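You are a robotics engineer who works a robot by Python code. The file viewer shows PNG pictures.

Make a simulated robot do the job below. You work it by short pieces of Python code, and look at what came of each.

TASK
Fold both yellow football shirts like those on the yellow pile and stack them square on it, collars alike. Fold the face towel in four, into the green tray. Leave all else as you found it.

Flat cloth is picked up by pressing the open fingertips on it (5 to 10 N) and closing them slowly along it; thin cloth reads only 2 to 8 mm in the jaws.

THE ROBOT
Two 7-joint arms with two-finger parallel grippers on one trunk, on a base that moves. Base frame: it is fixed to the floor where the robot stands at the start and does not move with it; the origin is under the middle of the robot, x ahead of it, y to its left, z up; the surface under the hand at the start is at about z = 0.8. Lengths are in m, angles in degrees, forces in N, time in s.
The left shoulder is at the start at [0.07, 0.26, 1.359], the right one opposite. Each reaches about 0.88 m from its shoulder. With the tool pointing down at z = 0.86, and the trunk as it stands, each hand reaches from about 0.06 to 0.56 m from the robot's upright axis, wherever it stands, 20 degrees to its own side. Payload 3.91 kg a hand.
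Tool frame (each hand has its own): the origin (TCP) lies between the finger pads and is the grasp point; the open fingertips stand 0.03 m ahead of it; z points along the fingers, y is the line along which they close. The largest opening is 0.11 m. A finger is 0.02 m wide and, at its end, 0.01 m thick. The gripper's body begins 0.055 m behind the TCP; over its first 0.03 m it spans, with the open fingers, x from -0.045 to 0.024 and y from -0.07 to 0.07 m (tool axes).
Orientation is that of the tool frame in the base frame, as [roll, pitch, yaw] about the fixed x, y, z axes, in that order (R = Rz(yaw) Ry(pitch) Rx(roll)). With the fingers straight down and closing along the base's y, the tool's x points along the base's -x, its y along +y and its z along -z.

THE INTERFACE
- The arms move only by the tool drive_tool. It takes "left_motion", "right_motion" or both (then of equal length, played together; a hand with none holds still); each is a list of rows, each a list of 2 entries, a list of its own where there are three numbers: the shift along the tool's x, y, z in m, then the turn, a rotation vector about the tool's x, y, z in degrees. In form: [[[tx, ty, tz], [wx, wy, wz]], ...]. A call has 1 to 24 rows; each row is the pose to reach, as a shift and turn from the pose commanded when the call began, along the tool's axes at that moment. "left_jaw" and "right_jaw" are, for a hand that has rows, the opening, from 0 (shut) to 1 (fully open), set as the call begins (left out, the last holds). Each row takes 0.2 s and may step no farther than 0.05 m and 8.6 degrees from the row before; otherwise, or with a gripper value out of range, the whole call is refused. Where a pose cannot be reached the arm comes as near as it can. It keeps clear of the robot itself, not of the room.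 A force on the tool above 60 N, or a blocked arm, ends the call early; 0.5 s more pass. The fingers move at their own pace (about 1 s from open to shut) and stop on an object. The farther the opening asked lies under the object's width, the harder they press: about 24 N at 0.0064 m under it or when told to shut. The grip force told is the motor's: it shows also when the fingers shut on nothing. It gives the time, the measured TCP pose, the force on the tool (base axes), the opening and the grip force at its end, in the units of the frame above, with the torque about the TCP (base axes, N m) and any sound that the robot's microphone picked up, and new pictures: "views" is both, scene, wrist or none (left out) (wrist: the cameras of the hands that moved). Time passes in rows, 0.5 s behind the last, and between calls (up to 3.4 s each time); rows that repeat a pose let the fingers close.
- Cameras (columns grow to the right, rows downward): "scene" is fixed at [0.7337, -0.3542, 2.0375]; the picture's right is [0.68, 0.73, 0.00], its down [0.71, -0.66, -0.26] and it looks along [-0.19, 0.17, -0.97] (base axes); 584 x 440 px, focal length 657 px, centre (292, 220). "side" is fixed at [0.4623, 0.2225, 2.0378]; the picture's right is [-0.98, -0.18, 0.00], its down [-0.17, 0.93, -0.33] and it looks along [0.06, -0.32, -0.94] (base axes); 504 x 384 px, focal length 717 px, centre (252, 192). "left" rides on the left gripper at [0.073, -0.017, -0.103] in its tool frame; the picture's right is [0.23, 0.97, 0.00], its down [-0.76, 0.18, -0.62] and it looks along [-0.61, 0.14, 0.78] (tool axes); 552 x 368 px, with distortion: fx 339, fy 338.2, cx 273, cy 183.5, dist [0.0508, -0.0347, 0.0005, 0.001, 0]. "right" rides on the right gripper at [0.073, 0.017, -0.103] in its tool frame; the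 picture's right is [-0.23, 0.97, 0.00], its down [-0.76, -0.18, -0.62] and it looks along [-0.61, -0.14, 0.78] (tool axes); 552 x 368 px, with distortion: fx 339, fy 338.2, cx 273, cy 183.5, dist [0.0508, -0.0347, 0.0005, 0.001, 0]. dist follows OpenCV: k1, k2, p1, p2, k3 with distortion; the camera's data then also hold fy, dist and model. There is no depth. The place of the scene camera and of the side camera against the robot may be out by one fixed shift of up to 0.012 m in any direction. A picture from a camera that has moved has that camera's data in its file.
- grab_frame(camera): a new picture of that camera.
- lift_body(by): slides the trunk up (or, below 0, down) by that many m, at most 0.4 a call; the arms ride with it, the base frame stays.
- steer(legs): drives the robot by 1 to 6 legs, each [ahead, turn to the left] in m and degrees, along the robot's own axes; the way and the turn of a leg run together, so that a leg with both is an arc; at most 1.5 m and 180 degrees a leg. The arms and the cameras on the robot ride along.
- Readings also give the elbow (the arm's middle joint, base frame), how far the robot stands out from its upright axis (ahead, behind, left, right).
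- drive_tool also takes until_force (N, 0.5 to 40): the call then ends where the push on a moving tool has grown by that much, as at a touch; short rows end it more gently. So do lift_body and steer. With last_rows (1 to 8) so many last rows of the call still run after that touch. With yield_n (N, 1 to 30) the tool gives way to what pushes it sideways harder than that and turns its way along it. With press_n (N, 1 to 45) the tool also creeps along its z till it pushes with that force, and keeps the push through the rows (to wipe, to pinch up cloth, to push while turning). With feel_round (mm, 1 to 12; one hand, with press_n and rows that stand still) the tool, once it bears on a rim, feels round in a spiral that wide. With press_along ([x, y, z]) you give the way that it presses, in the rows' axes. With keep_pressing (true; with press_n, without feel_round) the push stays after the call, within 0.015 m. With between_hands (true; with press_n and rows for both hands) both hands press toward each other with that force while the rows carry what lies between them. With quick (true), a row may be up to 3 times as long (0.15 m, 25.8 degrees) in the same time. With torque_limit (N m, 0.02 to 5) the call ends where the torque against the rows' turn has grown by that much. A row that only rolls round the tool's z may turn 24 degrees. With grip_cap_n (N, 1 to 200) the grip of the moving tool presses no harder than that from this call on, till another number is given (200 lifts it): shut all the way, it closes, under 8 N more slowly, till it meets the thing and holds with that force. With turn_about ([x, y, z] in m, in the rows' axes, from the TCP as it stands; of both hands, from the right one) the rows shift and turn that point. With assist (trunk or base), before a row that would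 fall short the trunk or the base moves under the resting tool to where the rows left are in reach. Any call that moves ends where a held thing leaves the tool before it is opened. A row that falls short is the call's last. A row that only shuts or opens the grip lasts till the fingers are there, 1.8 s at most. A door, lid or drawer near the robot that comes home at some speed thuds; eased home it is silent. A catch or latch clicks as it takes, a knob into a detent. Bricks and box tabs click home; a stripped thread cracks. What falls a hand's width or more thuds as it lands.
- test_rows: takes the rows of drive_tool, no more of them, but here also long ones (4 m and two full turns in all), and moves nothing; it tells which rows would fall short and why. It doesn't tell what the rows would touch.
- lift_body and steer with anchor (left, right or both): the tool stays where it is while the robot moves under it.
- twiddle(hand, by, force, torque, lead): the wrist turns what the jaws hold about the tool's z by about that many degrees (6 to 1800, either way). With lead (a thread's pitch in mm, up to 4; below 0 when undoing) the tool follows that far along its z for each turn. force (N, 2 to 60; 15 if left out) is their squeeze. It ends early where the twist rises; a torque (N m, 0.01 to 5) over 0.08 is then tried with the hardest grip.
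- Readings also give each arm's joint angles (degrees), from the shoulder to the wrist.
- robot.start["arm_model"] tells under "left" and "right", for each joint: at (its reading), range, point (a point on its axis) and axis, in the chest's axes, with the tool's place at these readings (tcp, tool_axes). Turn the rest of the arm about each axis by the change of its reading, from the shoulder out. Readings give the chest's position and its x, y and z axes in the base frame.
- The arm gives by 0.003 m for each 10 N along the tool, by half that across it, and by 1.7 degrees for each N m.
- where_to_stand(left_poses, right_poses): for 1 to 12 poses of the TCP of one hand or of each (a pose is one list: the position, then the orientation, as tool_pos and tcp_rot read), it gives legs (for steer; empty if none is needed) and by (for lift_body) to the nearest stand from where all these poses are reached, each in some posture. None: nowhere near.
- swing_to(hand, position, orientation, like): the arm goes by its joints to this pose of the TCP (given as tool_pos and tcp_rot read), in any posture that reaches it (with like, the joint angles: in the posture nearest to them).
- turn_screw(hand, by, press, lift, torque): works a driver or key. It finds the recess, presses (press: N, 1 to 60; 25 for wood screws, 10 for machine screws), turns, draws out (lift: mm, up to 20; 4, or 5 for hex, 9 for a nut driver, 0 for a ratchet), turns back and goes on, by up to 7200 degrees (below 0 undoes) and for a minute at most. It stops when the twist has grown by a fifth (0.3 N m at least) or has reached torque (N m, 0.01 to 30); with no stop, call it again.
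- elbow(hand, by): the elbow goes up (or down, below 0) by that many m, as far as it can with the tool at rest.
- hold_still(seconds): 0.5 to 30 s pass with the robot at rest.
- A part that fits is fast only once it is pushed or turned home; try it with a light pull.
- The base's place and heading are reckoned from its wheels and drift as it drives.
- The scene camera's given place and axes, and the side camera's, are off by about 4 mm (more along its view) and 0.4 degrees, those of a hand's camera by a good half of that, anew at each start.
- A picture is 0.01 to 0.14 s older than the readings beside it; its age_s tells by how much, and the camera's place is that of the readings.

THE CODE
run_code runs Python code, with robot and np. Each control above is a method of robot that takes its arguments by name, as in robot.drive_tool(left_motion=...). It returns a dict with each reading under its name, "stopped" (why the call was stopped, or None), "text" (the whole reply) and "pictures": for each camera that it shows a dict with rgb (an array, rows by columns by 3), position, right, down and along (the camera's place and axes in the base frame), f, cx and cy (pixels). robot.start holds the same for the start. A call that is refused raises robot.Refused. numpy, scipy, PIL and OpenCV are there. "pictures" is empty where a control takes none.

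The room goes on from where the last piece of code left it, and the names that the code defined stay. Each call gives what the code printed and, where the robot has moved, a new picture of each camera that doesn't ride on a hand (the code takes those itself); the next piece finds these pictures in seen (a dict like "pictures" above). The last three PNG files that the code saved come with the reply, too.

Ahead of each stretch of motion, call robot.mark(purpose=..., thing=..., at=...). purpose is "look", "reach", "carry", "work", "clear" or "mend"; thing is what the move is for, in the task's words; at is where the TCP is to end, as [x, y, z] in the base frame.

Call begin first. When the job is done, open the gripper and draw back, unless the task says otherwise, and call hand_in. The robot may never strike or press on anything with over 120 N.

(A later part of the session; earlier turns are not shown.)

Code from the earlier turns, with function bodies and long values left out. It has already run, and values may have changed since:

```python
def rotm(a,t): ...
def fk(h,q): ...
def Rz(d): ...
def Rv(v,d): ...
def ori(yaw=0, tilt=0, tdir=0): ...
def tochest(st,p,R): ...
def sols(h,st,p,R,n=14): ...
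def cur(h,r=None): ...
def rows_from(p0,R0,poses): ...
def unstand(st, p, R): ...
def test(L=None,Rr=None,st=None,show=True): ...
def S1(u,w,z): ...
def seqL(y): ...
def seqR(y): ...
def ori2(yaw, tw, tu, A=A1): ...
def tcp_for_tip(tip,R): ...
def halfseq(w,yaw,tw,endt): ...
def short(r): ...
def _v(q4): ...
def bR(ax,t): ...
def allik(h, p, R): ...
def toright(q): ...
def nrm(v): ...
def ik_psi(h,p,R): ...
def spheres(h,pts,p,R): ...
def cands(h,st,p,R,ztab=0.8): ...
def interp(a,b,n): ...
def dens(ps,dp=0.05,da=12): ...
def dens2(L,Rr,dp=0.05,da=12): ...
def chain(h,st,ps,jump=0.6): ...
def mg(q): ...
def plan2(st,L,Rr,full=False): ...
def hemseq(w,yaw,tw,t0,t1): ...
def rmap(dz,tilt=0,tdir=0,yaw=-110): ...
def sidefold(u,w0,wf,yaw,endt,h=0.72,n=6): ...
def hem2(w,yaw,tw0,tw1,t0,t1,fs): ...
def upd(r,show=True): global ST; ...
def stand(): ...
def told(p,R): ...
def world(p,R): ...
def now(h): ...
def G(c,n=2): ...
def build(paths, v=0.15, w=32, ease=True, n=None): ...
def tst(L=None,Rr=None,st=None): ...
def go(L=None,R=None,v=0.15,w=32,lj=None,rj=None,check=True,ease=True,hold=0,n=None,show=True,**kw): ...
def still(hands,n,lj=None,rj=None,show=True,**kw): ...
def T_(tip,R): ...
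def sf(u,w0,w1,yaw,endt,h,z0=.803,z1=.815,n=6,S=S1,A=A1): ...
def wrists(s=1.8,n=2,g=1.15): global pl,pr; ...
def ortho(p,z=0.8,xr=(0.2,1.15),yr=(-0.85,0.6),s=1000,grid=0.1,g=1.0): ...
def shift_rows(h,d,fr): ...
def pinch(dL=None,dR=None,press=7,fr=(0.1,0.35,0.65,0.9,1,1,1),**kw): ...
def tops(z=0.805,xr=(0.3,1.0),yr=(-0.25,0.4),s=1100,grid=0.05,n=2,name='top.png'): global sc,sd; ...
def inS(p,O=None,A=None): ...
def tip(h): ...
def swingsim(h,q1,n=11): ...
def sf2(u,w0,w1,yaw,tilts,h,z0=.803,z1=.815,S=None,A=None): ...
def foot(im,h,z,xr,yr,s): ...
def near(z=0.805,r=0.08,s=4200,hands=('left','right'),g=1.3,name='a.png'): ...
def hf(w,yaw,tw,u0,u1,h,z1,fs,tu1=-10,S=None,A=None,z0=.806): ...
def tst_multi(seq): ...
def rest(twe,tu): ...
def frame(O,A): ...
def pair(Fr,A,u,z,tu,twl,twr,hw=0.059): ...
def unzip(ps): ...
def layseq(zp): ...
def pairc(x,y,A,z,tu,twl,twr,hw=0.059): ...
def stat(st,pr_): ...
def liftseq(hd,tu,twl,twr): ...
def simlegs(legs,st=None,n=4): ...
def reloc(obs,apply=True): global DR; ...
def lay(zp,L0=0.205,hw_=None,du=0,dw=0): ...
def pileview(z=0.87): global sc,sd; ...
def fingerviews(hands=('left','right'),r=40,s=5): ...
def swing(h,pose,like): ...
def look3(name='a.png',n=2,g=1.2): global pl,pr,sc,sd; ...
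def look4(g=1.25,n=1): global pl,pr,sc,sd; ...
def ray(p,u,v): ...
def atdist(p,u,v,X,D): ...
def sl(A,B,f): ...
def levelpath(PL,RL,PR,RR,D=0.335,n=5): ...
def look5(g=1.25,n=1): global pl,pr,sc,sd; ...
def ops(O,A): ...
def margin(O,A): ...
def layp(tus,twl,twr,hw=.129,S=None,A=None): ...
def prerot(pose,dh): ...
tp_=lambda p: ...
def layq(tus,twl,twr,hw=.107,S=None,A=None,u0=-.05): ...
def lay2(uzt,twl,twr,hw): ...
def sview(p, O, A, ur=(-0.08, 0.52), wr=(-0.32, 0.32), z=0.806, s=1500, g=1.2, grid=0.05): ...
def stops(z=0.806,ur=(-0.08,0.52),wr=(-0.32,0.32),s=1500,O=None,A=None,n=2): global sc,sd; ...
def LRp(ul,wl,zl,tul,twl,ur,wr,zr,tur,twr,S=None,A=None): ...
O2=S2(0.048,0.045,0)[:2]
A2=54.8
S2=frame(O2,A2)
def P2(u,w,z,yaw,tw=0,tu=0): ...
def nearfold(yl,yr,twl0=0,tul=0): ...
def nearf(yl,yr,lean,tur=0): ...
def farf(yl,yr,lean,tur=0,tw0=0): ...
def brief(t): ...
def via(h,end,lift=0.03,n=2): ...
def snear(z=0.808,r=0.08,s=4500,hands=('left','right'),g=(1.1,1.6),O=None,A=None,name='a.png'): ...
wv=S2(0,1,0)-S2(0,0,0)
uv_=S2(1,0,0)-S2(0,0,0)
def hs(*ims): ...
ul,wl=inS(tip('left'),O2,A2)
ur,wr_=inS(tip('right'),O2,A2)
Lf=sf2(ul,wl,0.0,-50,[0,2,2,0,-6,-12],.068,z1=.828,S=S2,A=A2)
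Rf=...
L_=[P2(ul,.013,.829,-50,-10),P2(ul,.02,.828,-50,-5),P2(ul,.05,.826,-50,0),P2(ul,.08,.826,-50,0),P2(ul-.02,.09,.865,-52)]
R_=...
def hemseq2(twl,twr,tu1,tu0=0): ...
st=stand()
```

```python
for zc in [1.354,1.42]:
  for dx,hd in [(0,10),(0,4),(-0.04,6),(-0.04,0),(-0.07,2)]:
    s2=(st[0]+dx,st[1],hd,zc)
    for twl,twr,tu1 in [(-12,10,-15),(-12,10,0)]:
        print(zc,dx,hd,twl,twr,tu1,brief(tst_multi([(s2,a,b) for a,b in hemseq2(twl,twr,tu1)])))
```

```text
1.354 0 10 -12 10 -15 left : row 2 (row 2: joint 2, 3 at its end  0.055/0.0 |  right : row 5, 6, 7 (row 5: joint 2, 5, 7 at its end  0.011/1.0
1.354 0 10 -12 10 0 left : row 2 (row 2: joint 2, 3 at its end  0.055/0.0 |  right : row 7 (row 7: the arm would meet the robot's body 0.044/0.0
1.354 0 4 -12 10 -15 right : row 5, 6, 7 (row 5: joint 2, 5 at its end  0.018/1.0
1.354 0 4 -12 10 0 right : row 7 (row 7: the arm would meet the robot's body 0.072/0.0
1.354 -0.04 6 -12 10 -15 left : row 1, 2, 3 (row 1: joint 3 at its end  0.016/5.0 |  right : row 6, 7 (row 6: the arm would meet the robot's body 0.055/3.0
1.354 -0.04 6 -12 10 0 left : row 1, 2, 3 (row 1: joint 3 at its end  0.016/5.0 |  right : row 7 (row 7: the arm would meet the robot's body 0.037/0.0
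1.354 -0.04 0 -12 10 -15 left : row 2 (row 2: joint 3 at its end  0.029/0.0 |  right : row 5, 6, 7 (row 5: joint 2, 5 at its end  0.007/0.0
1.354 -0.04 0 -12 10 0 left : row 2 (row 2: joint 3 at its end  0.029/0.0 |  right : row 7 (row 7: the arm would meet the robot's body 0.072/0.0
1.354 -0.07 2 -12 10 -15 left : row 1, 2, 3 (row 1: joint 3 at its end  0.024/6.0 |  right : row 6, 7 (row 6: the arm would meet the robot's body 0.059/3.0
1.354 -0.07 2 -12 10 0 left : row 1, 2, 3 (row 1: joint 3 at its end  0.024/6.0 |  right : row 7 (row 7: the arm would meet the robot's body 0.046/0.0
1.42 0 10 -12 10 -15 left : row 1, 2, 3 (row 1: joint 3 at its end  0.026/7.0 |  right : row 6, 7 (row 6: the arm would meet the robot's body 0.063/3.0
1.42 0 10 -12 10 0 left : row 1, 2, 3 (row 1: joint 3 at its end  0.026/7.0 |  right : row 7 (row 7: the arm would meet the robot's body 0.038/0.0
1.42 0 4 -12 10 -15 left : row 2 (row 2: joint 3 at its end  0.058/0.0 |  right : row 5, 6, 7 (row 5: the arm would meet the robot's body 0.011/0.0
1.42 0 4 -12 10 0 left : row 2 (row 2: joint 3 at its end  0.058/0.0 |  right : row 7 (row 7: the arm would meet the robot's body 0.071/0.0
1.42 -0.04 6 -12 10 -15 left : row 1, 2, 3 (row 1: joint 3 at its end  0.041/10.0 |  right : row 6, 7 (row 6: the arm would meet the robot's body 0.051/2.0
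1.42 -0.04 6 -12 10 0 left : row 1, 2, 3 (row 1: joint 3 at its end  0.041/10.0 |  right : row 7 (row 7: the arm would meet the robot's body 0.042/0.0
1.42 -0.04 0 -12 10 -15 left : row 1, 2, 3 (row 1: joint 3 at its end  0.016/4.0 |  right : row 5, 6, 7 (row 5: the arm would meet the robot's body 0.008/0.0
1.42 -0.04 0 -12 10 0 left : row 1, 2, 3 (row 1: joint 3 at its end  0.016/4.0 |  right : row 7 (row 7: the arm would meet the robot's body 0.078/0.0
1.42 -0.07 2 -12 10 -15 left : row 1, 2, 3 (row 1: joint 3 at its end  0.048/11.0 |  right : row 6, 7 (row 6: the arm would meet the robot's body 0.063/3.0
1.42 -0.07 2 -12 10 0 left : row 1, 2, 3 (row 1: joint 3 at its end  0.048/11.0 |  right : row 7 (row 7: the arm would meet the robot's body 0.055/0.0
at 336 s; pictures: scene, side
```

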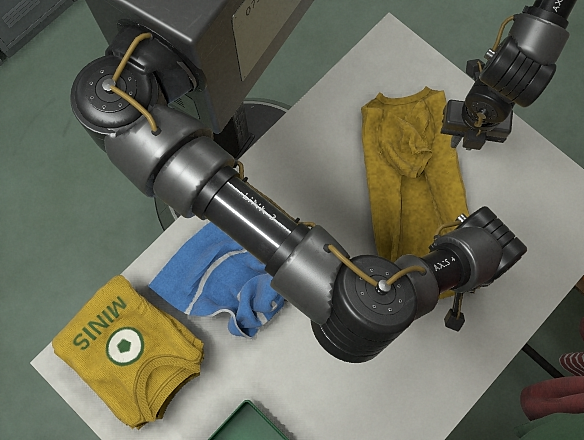

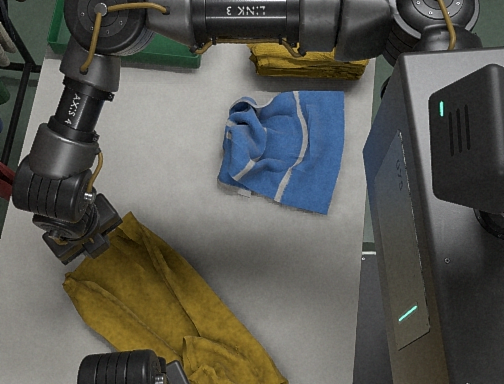

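```python
def hemseq3(twl,twr,tu1,dyr=0,dyl=0,tus=15,twl1=None,twr1=None):
    twl1=twl if twl1 is None else twl1; twr1=twr if twr1 is None else twr1
    def pp(u,z,tu,f): return (P2(u,.058,z,A2+180+dyl,twl+(twl1-twl)*f,tu),P2(u,-.054,z,A2+dyr,twr+(twr1-twr)*f,tu))
    out=[pp(.034,.86,0,0),pp(.034,.803,0,0)]
    for f in [.25,.5,.75,1]: out.append(pp(.047+(.342-.047)*(1-np.cos(np.pi*f))/2,.806+.03*f+.11*np.sin(np.pi*f),tu1*f,f))
    out.append(pp(.42,.83,tus,1))
    return out
for hd in [15,9]:
    s2=(st[0],st[1],hd,st[3])
    for kw in [dict(twl=0,twr=22,tu1=0),dict(twl=-4,twr=18,tu1=0,dyr=12),dict(twl=-4,twr=18,tu1=0,dyr=12,twl1=-22,twr1=0),dict(twl=-4,twr=18,tu1=-12,dyr=12,twl1=-22,twr1=0),dict(twl=-4,twr=18,tu1=0,twl1=-22,twr1=0),dict(twl=-4,twr=18,tu1=-12,dyr=20,twl1=-10,twr1=25)]:
        print(hd,kw,brief(tst_multi([(s2,a,b) for a,b in hemseq3(**kw)])))
```

```text
15 {'twl': 0, 'twr': 22, 'tu1': 0} left : row 1, 2, 3 (row 1: joint 2 at its end  0.017/5.0 |  right : row 5, 6, 7 (row 5: joint 5, 7 at its end  0.094/0.0
15 {'twl': -4, 'twr': 18, 'tu1': 0, 'dyr': 12} left : row 1, 2, 3 (row 1: joint 2 at its end  0.014/4.0
15 {'twl': -4, 'twr': 18, 'tu1': 0, 'dyr': 12, 'twl1': -22, 'twr1': 0} left : row 1, 2 (row 1: joint 2 at its end  0.014/4.0
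15 {'twl': -4, 'twr': 18, 'tu1': -12, 'dyr': 12, 'twl1': -22, 'twr1': 0} left : row 1, 2 (row 1: joint 2 at its end  0.014/4.0 |  right : row 6, 7 (row 6: joint 2, 5 at its end  0.043/3.0
15 {'twl': -4, 'twr': 18, 'tu1': 0, 'twl1': -22, 'twr1': 0} left : row 1, 2 (row 1: joint 2 at its end  0.014/4.0 |  right : row 5 (row 5: joint 5, 7 at its end  0.013/1.0
15 {'twl': -4, 'twr': 18, 'tu1': -12, 'dyr': 20, 'twl1': -10, 'twr1': 25} left : row 1, 2 (row 1: joint 2 at its end  0.014/4.0 |  right : row 5, 6, 7 (row 5: joint 5, 7 at its end  0.049/2.0
9 {'twl': 0, 'twr': 22, 'tu1': 0} right : row 5, 6 (row 5: joint 5, 7 at its end  0.042/0.0
9 {'twl': -4, 'twr': 18, 'tu1': 0, 'dyr': 12} OK
9 {'twl': -4, 'twr': 18, 'tu1': 0, 'dyr': 12, 'twl1': -22, 'twr1': 0} OK
9 {'twl': -4, 'twr': 18, 'tu1': -12, 'dyr': 12, 'twl1': -22, 'twr1': 0} right : row 6, 7 (row 6: joint 2, 5 at its end  0.081/6.0
9 {'twl': -4, 'twr': 18, 'tu1': 0, 'twl1': -22, 'twr1': 0} OK
9 {'twl': -4, 'twr': 18, 'tu1': -12, 'dyr': 20, 'twl1': -10, 'twr1': 25} right : row 5, 6, 7 (row 5: joint 2, 5, 7 at its end  0.007/0.0
at 336 s; pictures: scene, side
```

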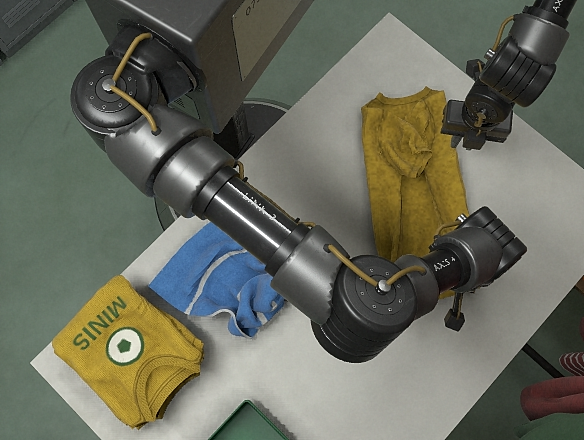

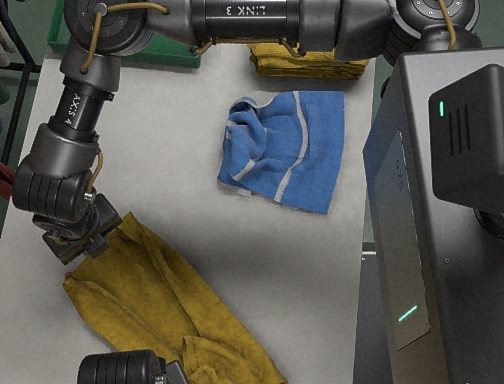

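```python
def scoopseq(hd,twl=-8,twr=13,tu=30,dyr=0):
    F0=frame(S2(.2,0.002,0)[:2],A2); c=F0(.03,0,0)
    b=np.array([st[0],st[1]]); e=b+0.56*np.array([np.cos(np.radians(hd)),np.sin(np.radians(hd))])
    return [pair(F0,A2,-.02,.87,tu,twl,twr),pair(F0,A2,.01,.819,tu,twl,twr),pair(F0,A2,.03,.81,tu,twl,twr),pairc(c[0],c[1],A2+3,.90,15,-11,11),pairc((c[0]+e[0])/2,(c[1]+e[1])/2,(A2+90+hd)/2,1.02,0,-12,12),pairc(e[0],e[1],90+hd,1.10,-12,-13,13)]
for hd in [9,6,3,0]:
    s2=(st[0],st[1],hd,st[3])
    for kw in [dict(twl=-12,twr=10,tu1=0,dyr=10),dict(twl=-12,twr=10,tu1=0,dyr=10,twl1=-8,twr1=16,tus=20)]:
        print(hd,kw,brief(tst_multi([(s2,a,b) for a,b in hemseq3(**kw)])))
    for twl,twr in [(-8,13),(-18,4)]:
        print('    scoop',twl,brief(tst_multi([(s2,a,b) for a,b in scoopseq(hd,twl,twr)])))
```

```text
9 {'twl': -12, 'twr': 10, 'tu1': 0, 'dyr': 10} OK
9 {'twl': -12, 'twr': 10, 'tu1': 0, 'dyr': 10, 'twl1': -8, 'twr1': 16, 'tus': 20} OK
    scoop -8 OK
    scoop -18 OK
6 {'twl': -12, 'twr': 10, 'tu1': 0, 'dyr': 10} OK
6 {'twl': -12, 'twr': 10, 'tu1': 0, 'dyr': 10, 'twl1': -8, 'twr1': 16, 'tus': 20} OK
    scoop -8 OK
    scoop -18 OK
3 {'twl': -12, 'twr': 10, 'tu1': 0, 'dyr': 10} OK
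3 {'twl': -12, 'twr': 10, 'tu1': 0, 'dyr': 10, 'twl1': -8, 'twr1': 16, 'tus': 20} OK
    scoop -8 OK
    scoop -18 OK
0 {'twl': -12, 'twr': 10, 'tu1': 0, 'dyr': 10} right : row 6, 7 (row 6: the arm would meet the robot's body 0.022/0.0
0 {'twl': -12, 'twr': 10, 'tu1': 0, 'dyr': 10, 'twl1': -8, 'twr1': 16, 'tus': 20} OK
    scoop -8 OK
    scoop -18 OK
at 336 s; pictures: scene, side
```

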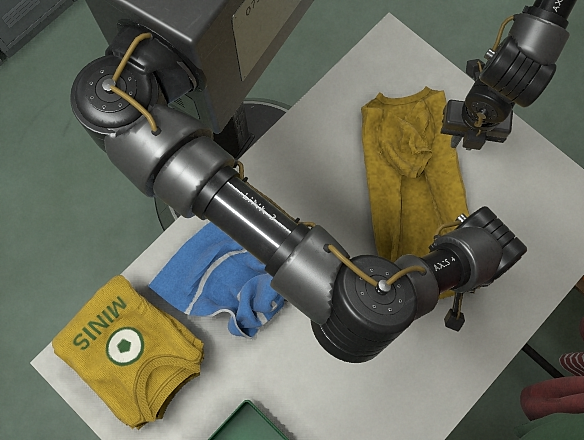

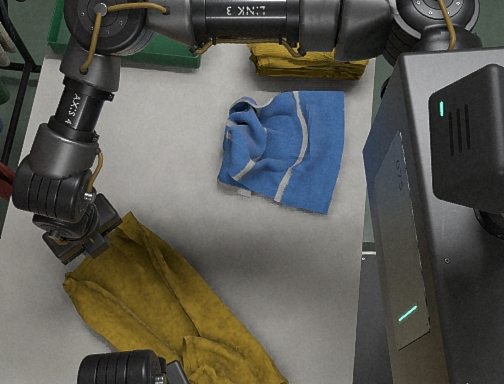

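```python
robot.mark(purpose='reach',thing='second yellow football shirt: hem',at=[float(a) for a in S2(.034,.058,.84)])
r=upd(robot.steer(legs=[[0,-10]]))
eL=P2(.034,.058,.835,A2+180,-12); eR=P2(.030,-.054,.835,A2+8,10)
L_=via('left',eL,0.015); R_=via('right',eR,0.0)
print(plan2(stand(),[now('left')]+L_,[now('right')]+R_))
go(L_,R_,v=0.18,w=38,lj=0.35,rj=0.35)
wrists(2); snear(z=0.808); stops()
```

```text
t 337.9 stopped: None [] base [0.2091, -0.0466, 4.8] zc 1.2843
   L [0.6509, 0.1116, 0.8947] [179.9, 0.2, 117.6] F [0.0, -0.2, -0.2] op 0.0175 g 0.1 q [90, 14, -118, 106, -63, -8, 113]
   R [0.7681, -0.1304, 0.8898] [-180.0, 0.3, -50.1] F [-0.5, 0.5, -0.2] op 0.0195 g 0.1 q [90, 12, -119, 82, -61, 3, 36]
('ok', np.float64(0.055), 6, 16, 25)
t 340.5 stopped: None ["left joints allow a turn about the tool's z of: [210.0, -190.0]", "right joints allow a turn about the tool's z of: [70.0, -290.0]"] base [0.2091, -0.0466, 4.8] zc 1.2838
   L [0.7978, 0.0261, 0.8639] [-179.8, 12.0, 54.9] F [0.1, -0.2, 0.0] op 0.0386 g 0.0 q [85, -7, -129, 49, -51, 31, 26]
   R [0.7296, -0.0771, 0.8648] [-178.7, 9.7, -117.1] F [-0.1, 0.1, -0.4] op 0.0386 g 0.1 q [78, 14, -104, 90, -64, -16, 106]
at 341 s; pictures: scene, side, wr.png, a.png, top.png
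```

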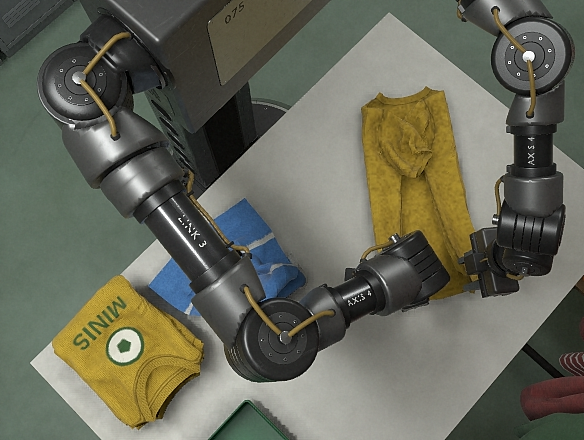

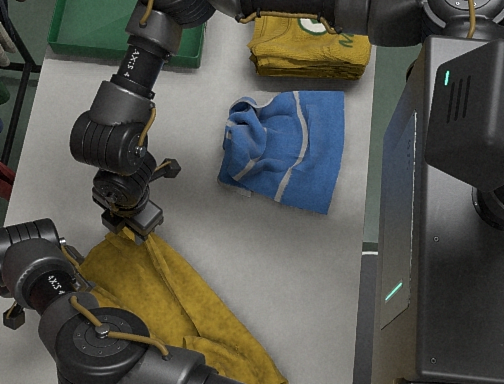

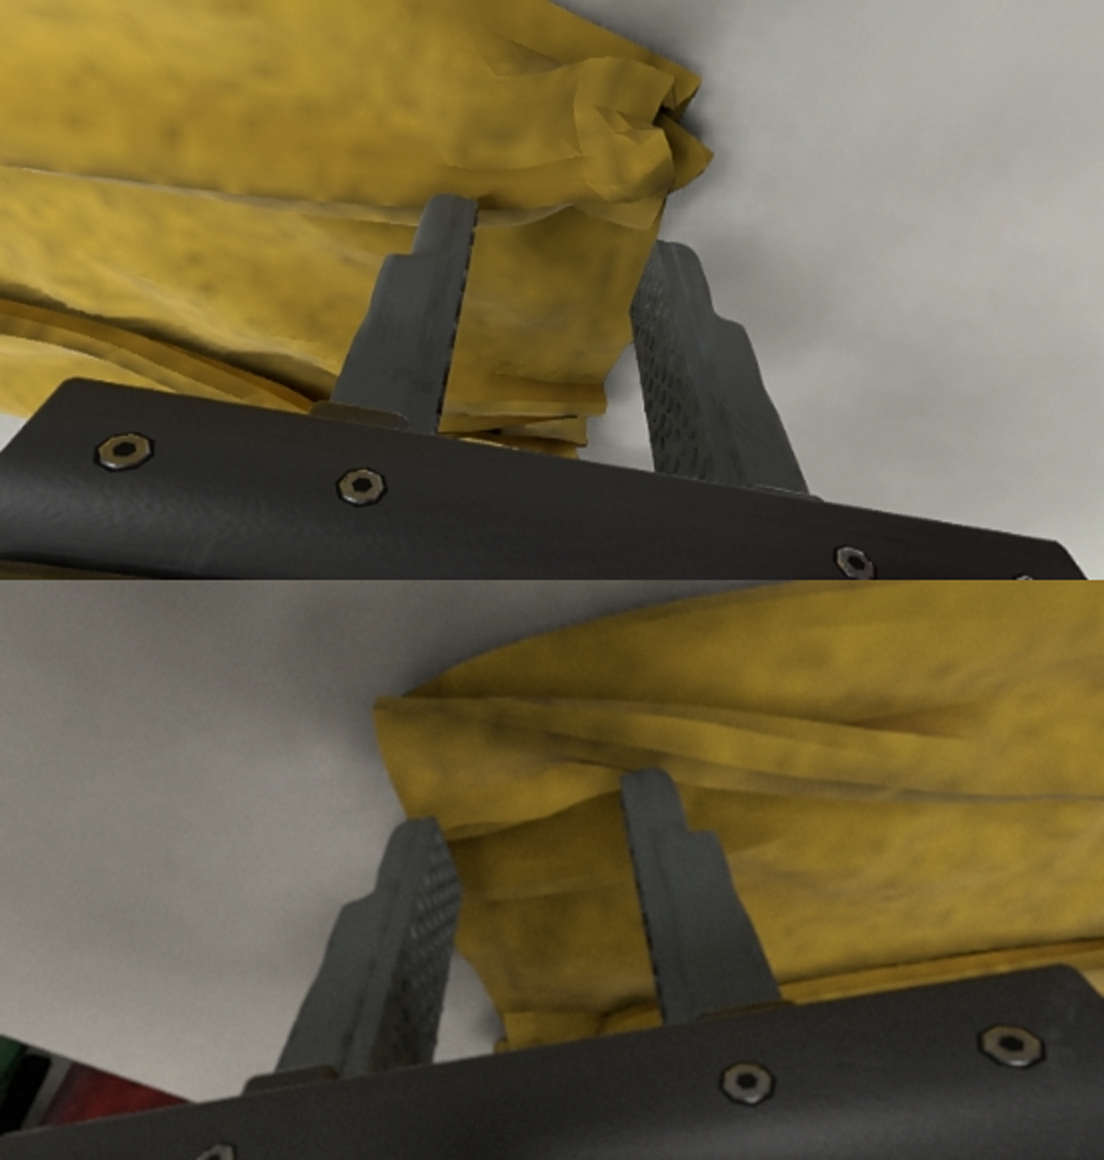

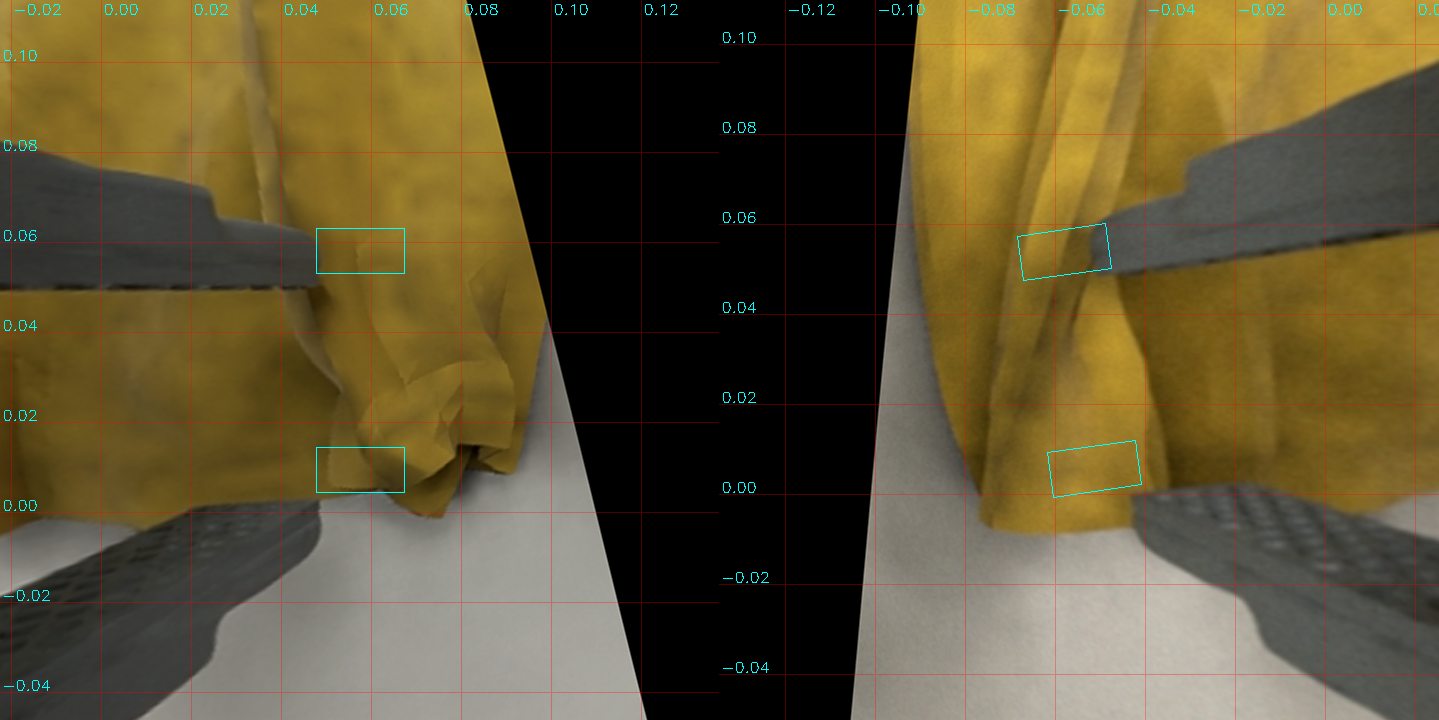

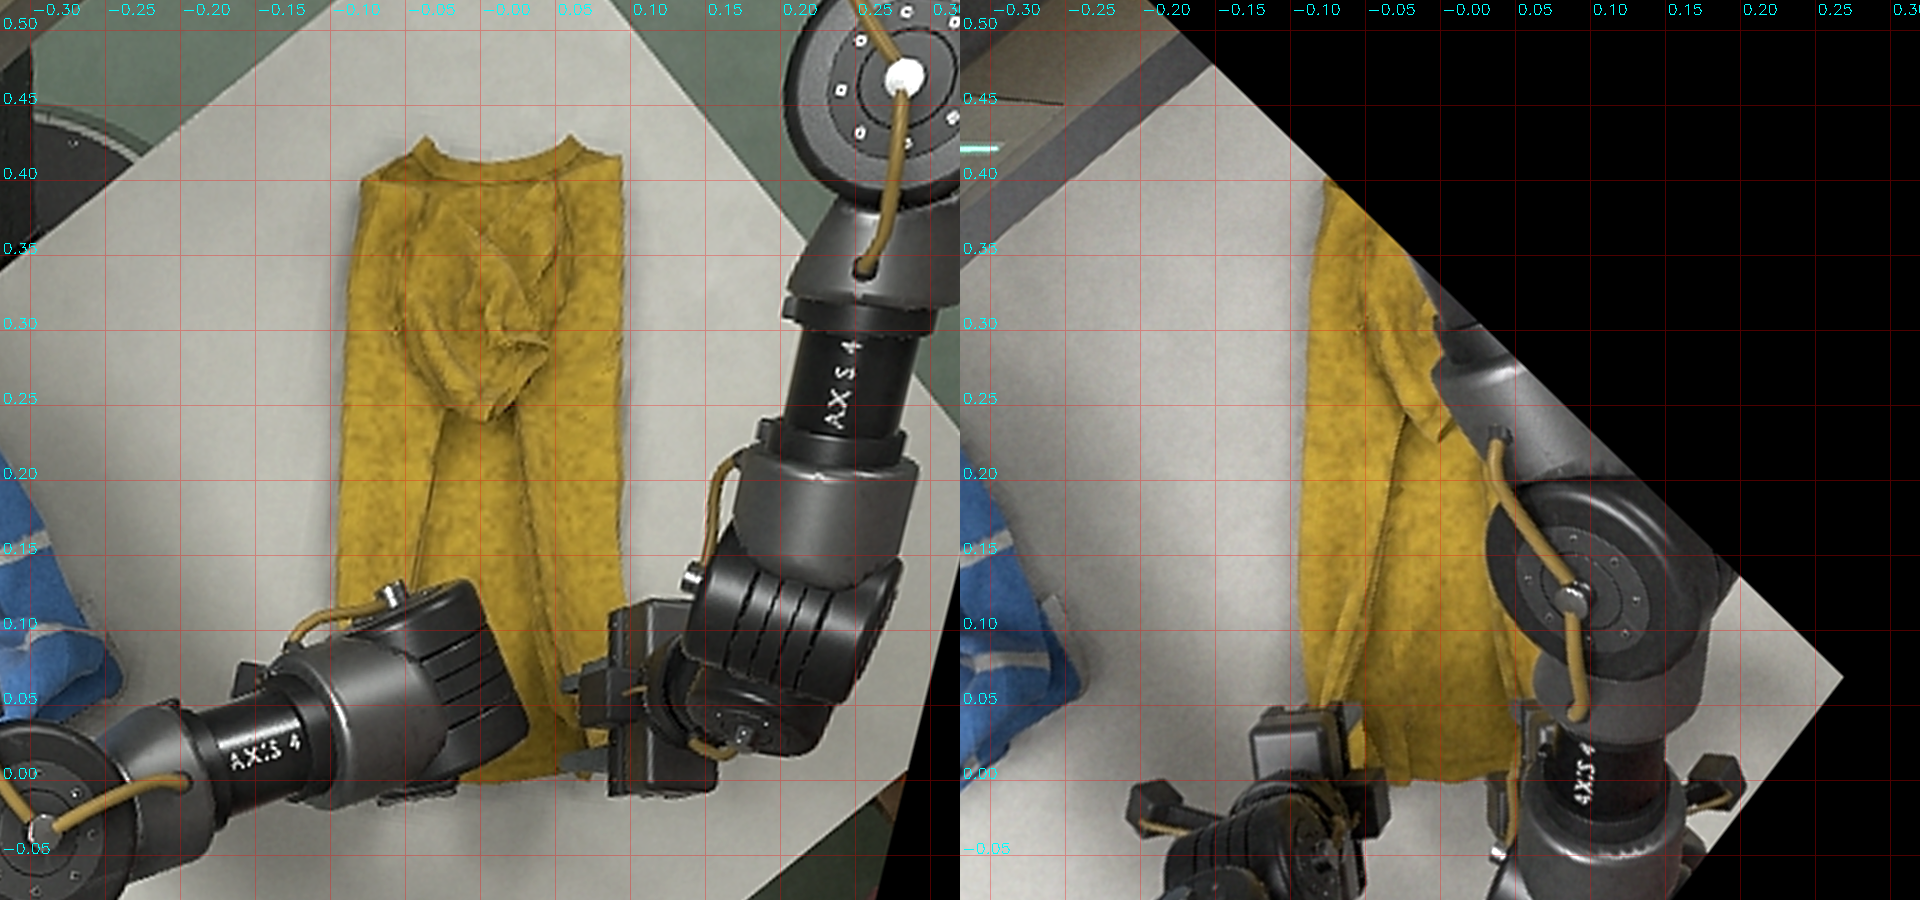

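```python
go([P2(.038,.062,.810,A2+180,-12)],[P2(.029,-.056,.810,A2+8,10)],n=2)
r=still(('left','right'),4,press_n=8)
robot.mark(purpose='work',thing='second yellow football shirt: pinch the hem',at=[float(a) for a in S2(.05,0,.835)])
r=pinch(0.014*uv_,0.014*(0.99*uv_-0.14*wv),fr=(0.7,1,1,1,1,1,1),press=8)
wrists(2); print(inS(tip('left'),O2,A2),inS(tip('right'),O2,A2))
```

```text
t 341.4 stopped: None ["left joints allow a turn about the tool's z of: [210.0, -190.0]", "right joints allow a turn about the tool's z of: [80.0, -290.0]"] base [0.2091, -0.0466, 4.8] zc 1.2848
   L [0.7967, 0.0326, 0.8402] [179.8, 12.2, 54.8] F [0.1, -0.3, 0.1] op 0.0386 g 0.0 q [81, -7, -126, 44, -53, 29, 21]
   R [0.73, -0.0783, 0.84] [-178.5, 10.1, -117.0] F [-0.1, 0.1, 0.0] op 0.0386 g 0.0 q [76, 14, -105, 88, -61, -17, 102]
t 342.5 stopped: None ["left joints allow a turn about the tool's z of: [210.0, -180.0]", "right joints allow a turn about the tool's z of: [80.0, -290.0]"] base [0.2091, -0.0466, 4.8] zc 1.2849
   L [0.7964, 0.0315, 0.8355] [179.6, 11.9, 54.9] F [0.3, 1.3, 8.3] op 0.0386 g 0.0 q [80, -7, -127, 43, -52, 29, 21]
   R [0.7301, -0.078, 0.836] [-178.6, 10.2, -117.1] F [0.0, -1.4, 6.9] op 0.0383 g 0.0 q [75, 14, -105, 86, -60, -17, 102]
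t 344.7 stopped: None ["left joints allow a turn about the tool's z of: [210.0, -190.0]", "right joints allow a turn about the tool's z of: [80.0, -290.0]"] base [0.2091, -0.0466, 4.8] zc 1.2848
   L [0.7847, 0.0377, 0.8355] [179.7, 11.8, 54.8] F [1.6, -0.9, 8.5] op 0.0056 g 14.7 q [81, -4, -124, 50, -53, 24, 23]
   R [0.7179, -0.0711, 0.8351] [-178.3, 10.5, -117.1] F [1.2, 0.0, 6.5] op 0.0036 g 23.6 q [74, 14, -105, 89, -61, -19, 104]
[0.0508 0.0596] [ 0.0427 -0.0561]
at 345 s; pictures: scene, side, wr.png
```

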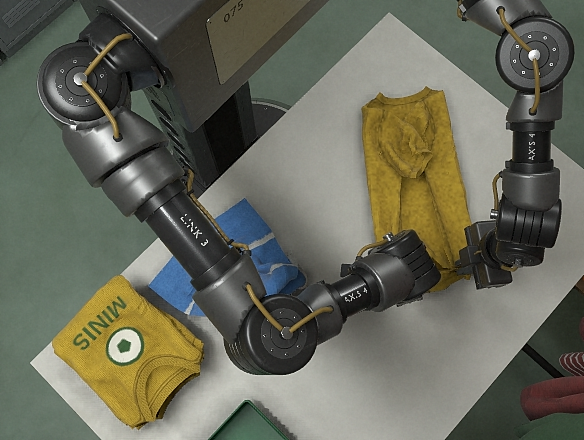

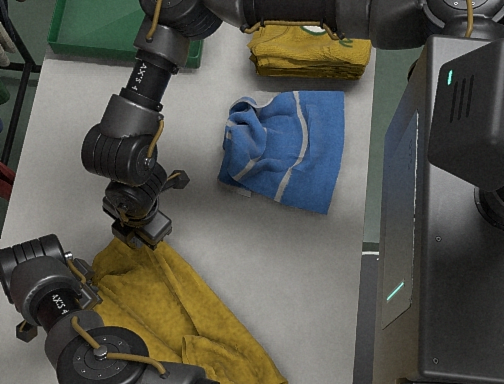

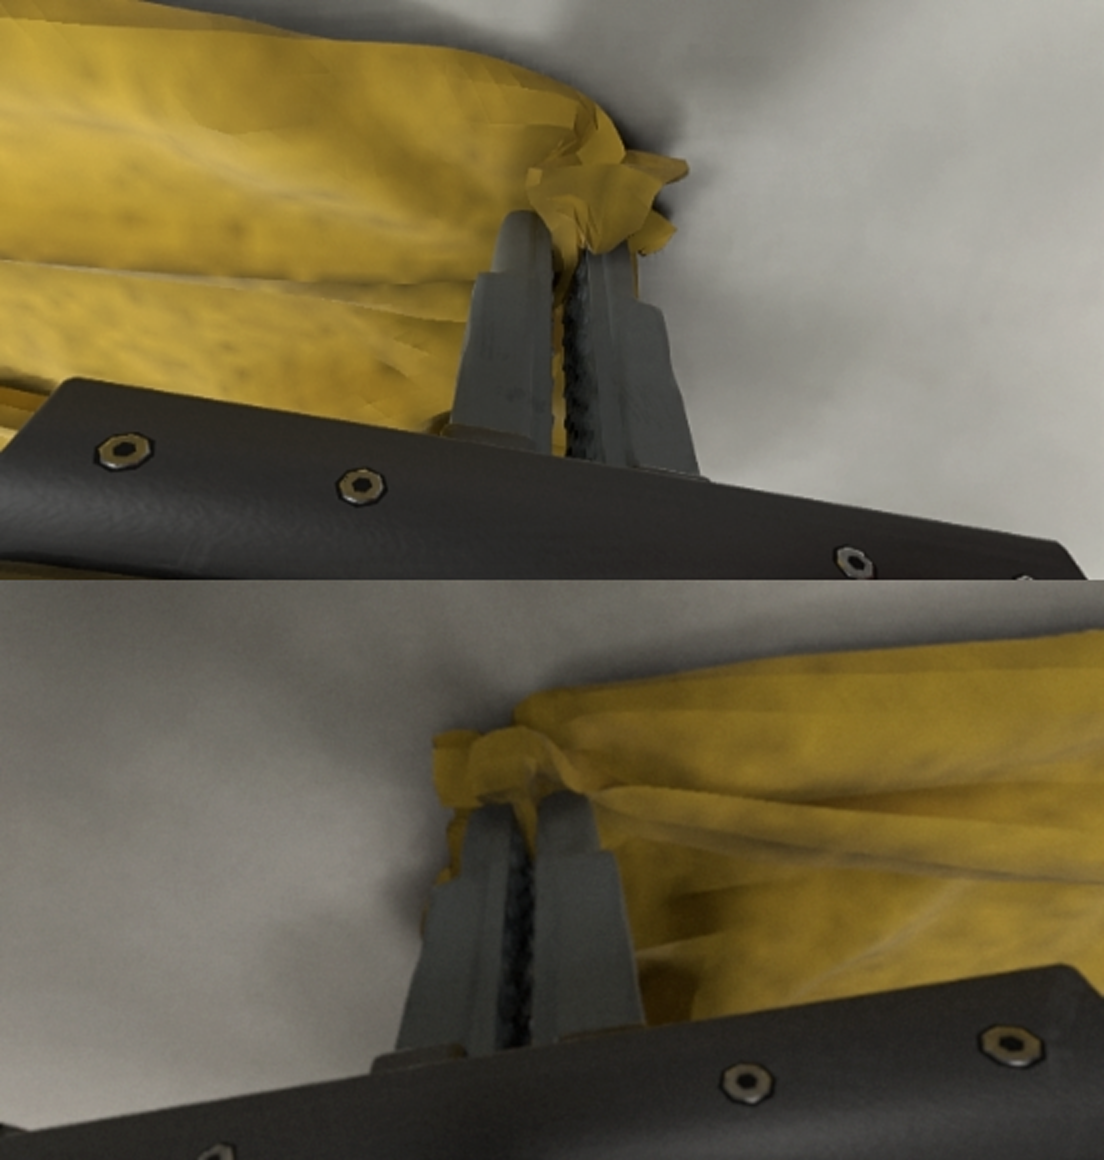

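```python
ul,wl=inS(tip('left'),O2,A2); ur,wr_=inS(tip('right'),O2,A2)
L_=[];R_=[]
for f in [.12,.25,.375,.5,.625,.75,.88,1]:
    c=(1-np.cos(np.pi*f))/2; z=.806+.029*f+.108*np.sin(np.pi*f)
    L_.append(P2(ul+(.349-ul)*c,wl+.004*c,z,A2+180,-12+2*f,-4*f)); R_.append(P2(ur+(.345-ur)*c,wr_+.004*c,z,A2+8,10+3*f,-4*f))
txt=tst(L_,R_); print(txt)
if txt.startswith('every'):
    robot.mark(purpose='work',thing='second yellow football shirt: fold the hem up to the shoulders',at=[float(a) for a in S2(.347,0,.865)])
    go(L_,R_,v=0.12,lj=0,rj=0,grip_cap_n=200)
    wrists(2); stops(z=0.815)
```

```text
right : row 8 (row 8: joint 2, 5 at its end ; short by 0.029 m and 1.0 degrees; the last pose is in reach with the trunk moved by 0.1 m; )
at 345 s; pictures: scene, side
```

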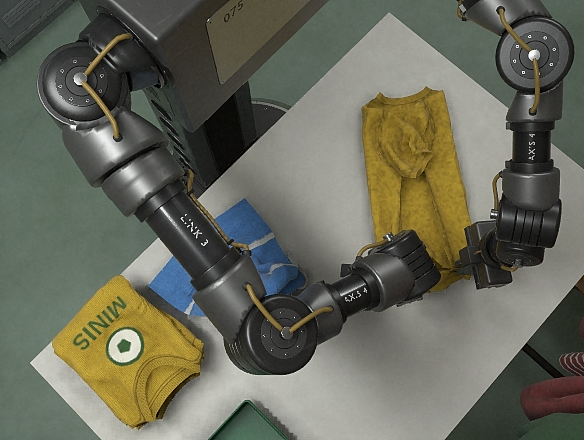

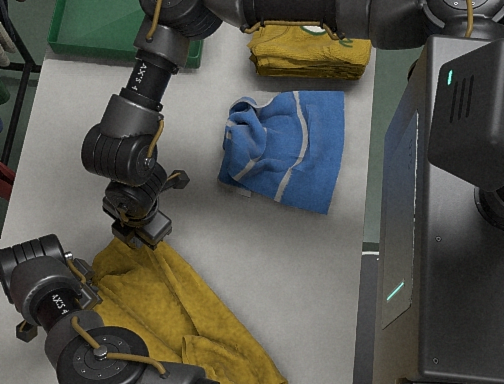

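```python
import linecache
ul,wl=inS(tip('left'),O2,A2); ur,wr_=inS(tip('right'),O2,A2)
def mk(tu1,dyr,twr1,uL=.349,uR=.345):
    L_=[];R_=[]
    for f in [.12,.25,.375,.5,.625,.75,.88,1]:
        c=(1-np.cos(np.pi*f))/2; z=.806+.029*f+.108*np.sin(np.pi*f)
        L_.append(P2(ul+(uL-ul)*c,wl+.004*c,z,A2+180,-12+2*f,tu1*f)); R_.append(P2(ur+(uR-ur)*c,wr_+.004*c,z,A2+8+(dyr-8)*f,10+(twr1-10)*f,tu1*f))
    return L_,R_
for a in [(0,10,10),(2,10,10),(0,12,10),(-2,12,10),(4,10,10)]:
    print(a,tst(*mk(*a)))
stops(z=0.815); wrists(2)
```

```text
(0, 10, 10) every row is in reach
(2, 10, 10) every row is in reach
(0, 12, 10) every row is in reach
(-2, 12, 10) right : row 8 (row 8: the arm would meet the robot's body; short by 0.009 m and 0.0 degrees; the last pose is in reach with the trunk moved by 0.05 m; )
(4, 10, 10) every row is in reach
at 345 s; pictures: scene, side, top.png, wr.png
```

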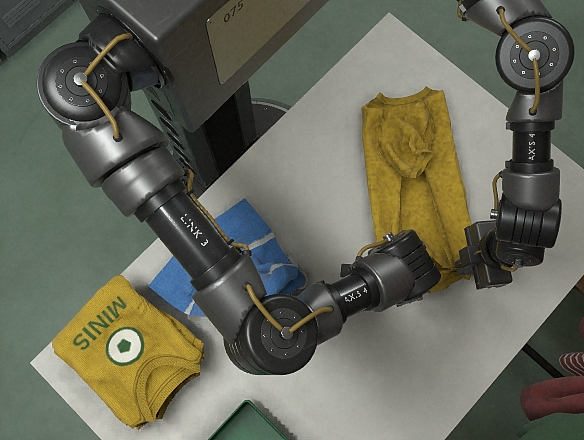

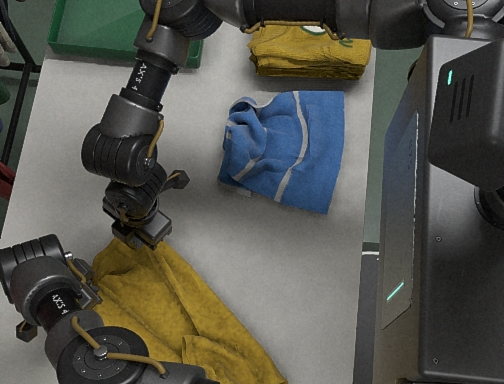

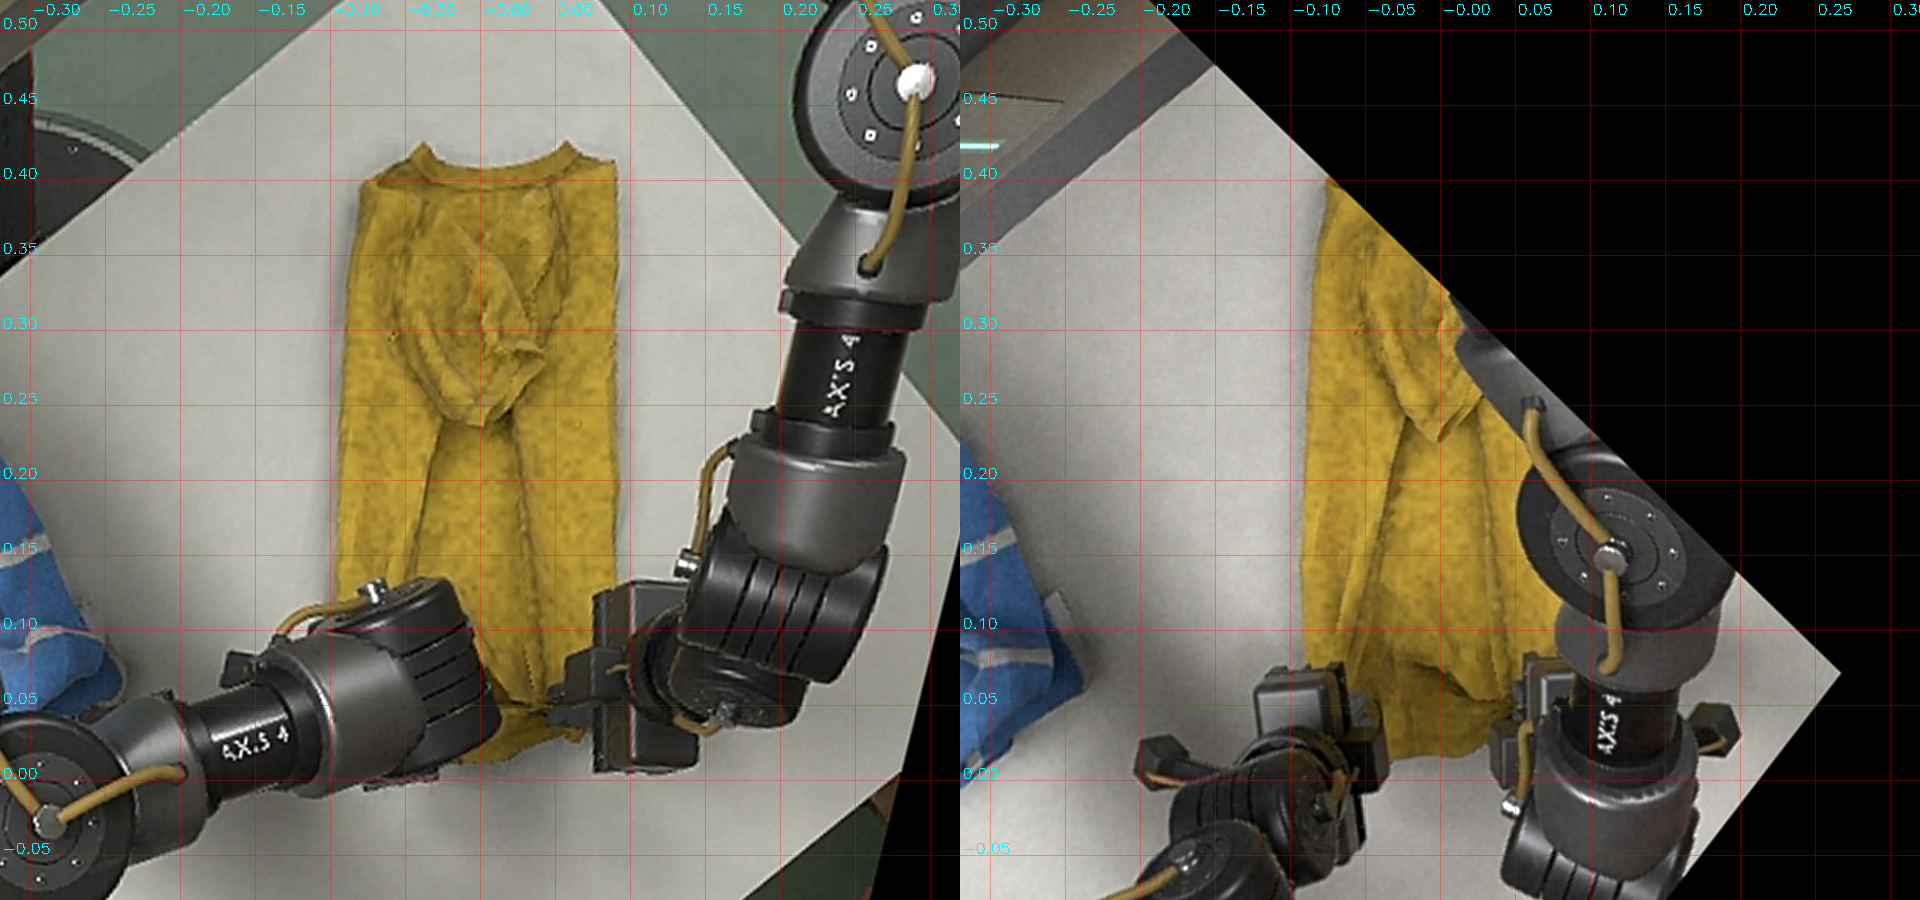

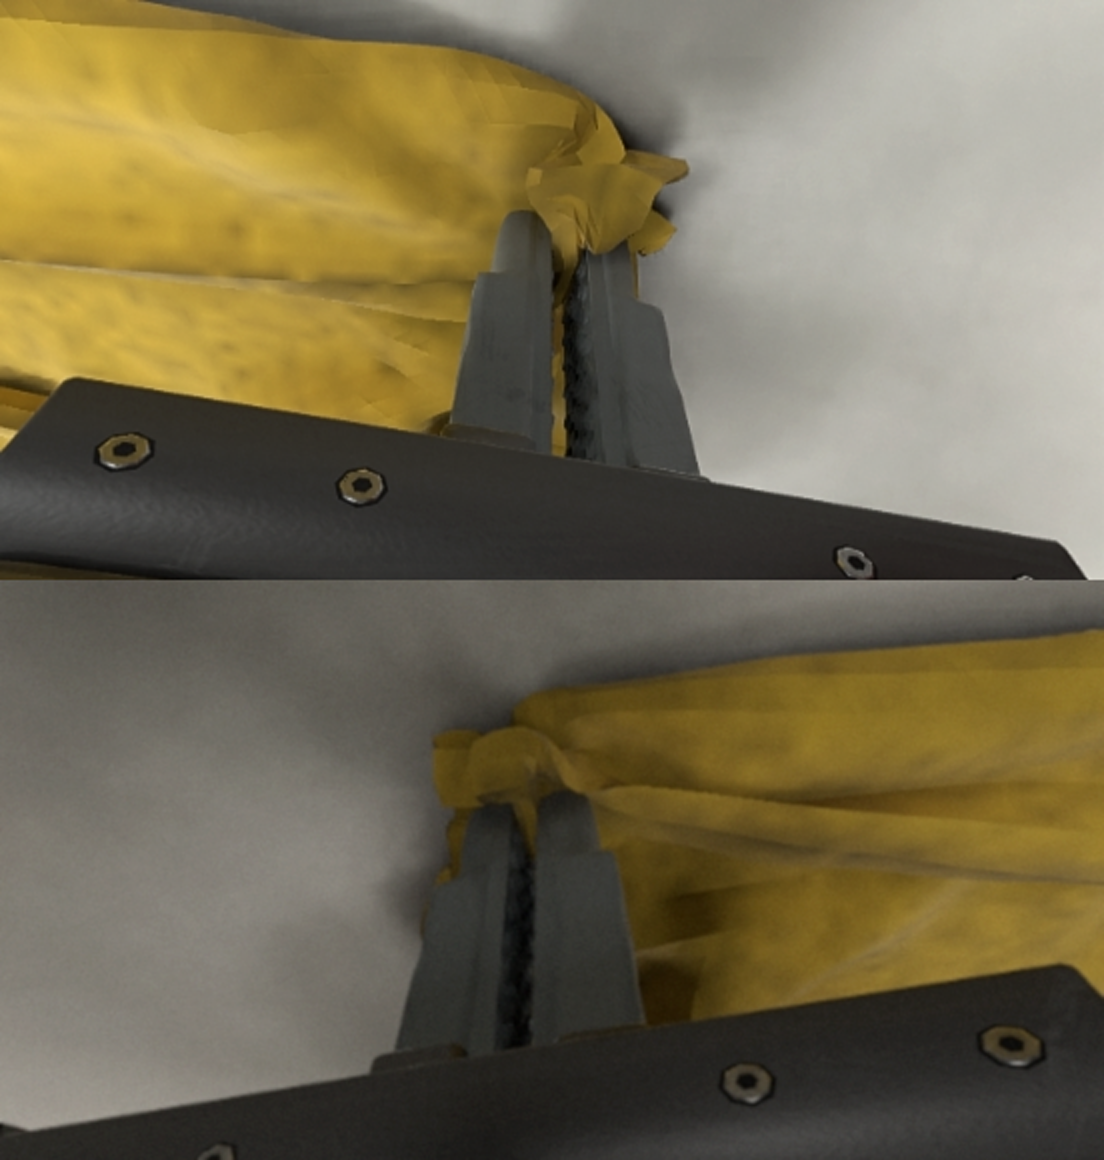

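```python
L_,R_=mk(2,10,10)
robot.mark(purpose='work',thing='second yellow football shirt: fold the hem up to the shoulders',at=[float(a) for a in S2(.347,0,.865)])
go(L_,R_,v=0.12,lj=0,rj=0,grip_cap_n=200)
wrists(2); stops(z=0.815)
```

```text
t 348.9 stopped: None ["left joints allow a turn about the tool's z of: [210.0, -130.0]", "right joints allow a turn about the tool's z of: [20.0, -320.0]"] base [0.2091, -0.0466, 4.8] zc 1.2845
   L [0.544, 0.2133, 0.8617] [-177.8, 10.0, 55.1] F [-0.1, -0.3, -0.1] op 0.005 g 23.9 q [84, 37, -121, 121, -57, -13, 39]
   R [0.4742, 0.1057, 0.8617] [179.6, 9.6, -115.6] F [-0.2, 0.1, -0.2] op 0.0036 g 24.2 q [76, -23, -113, 100, -70, -24, 152]
at 349 s; pictures: scene, side, wr.png, top.png
```

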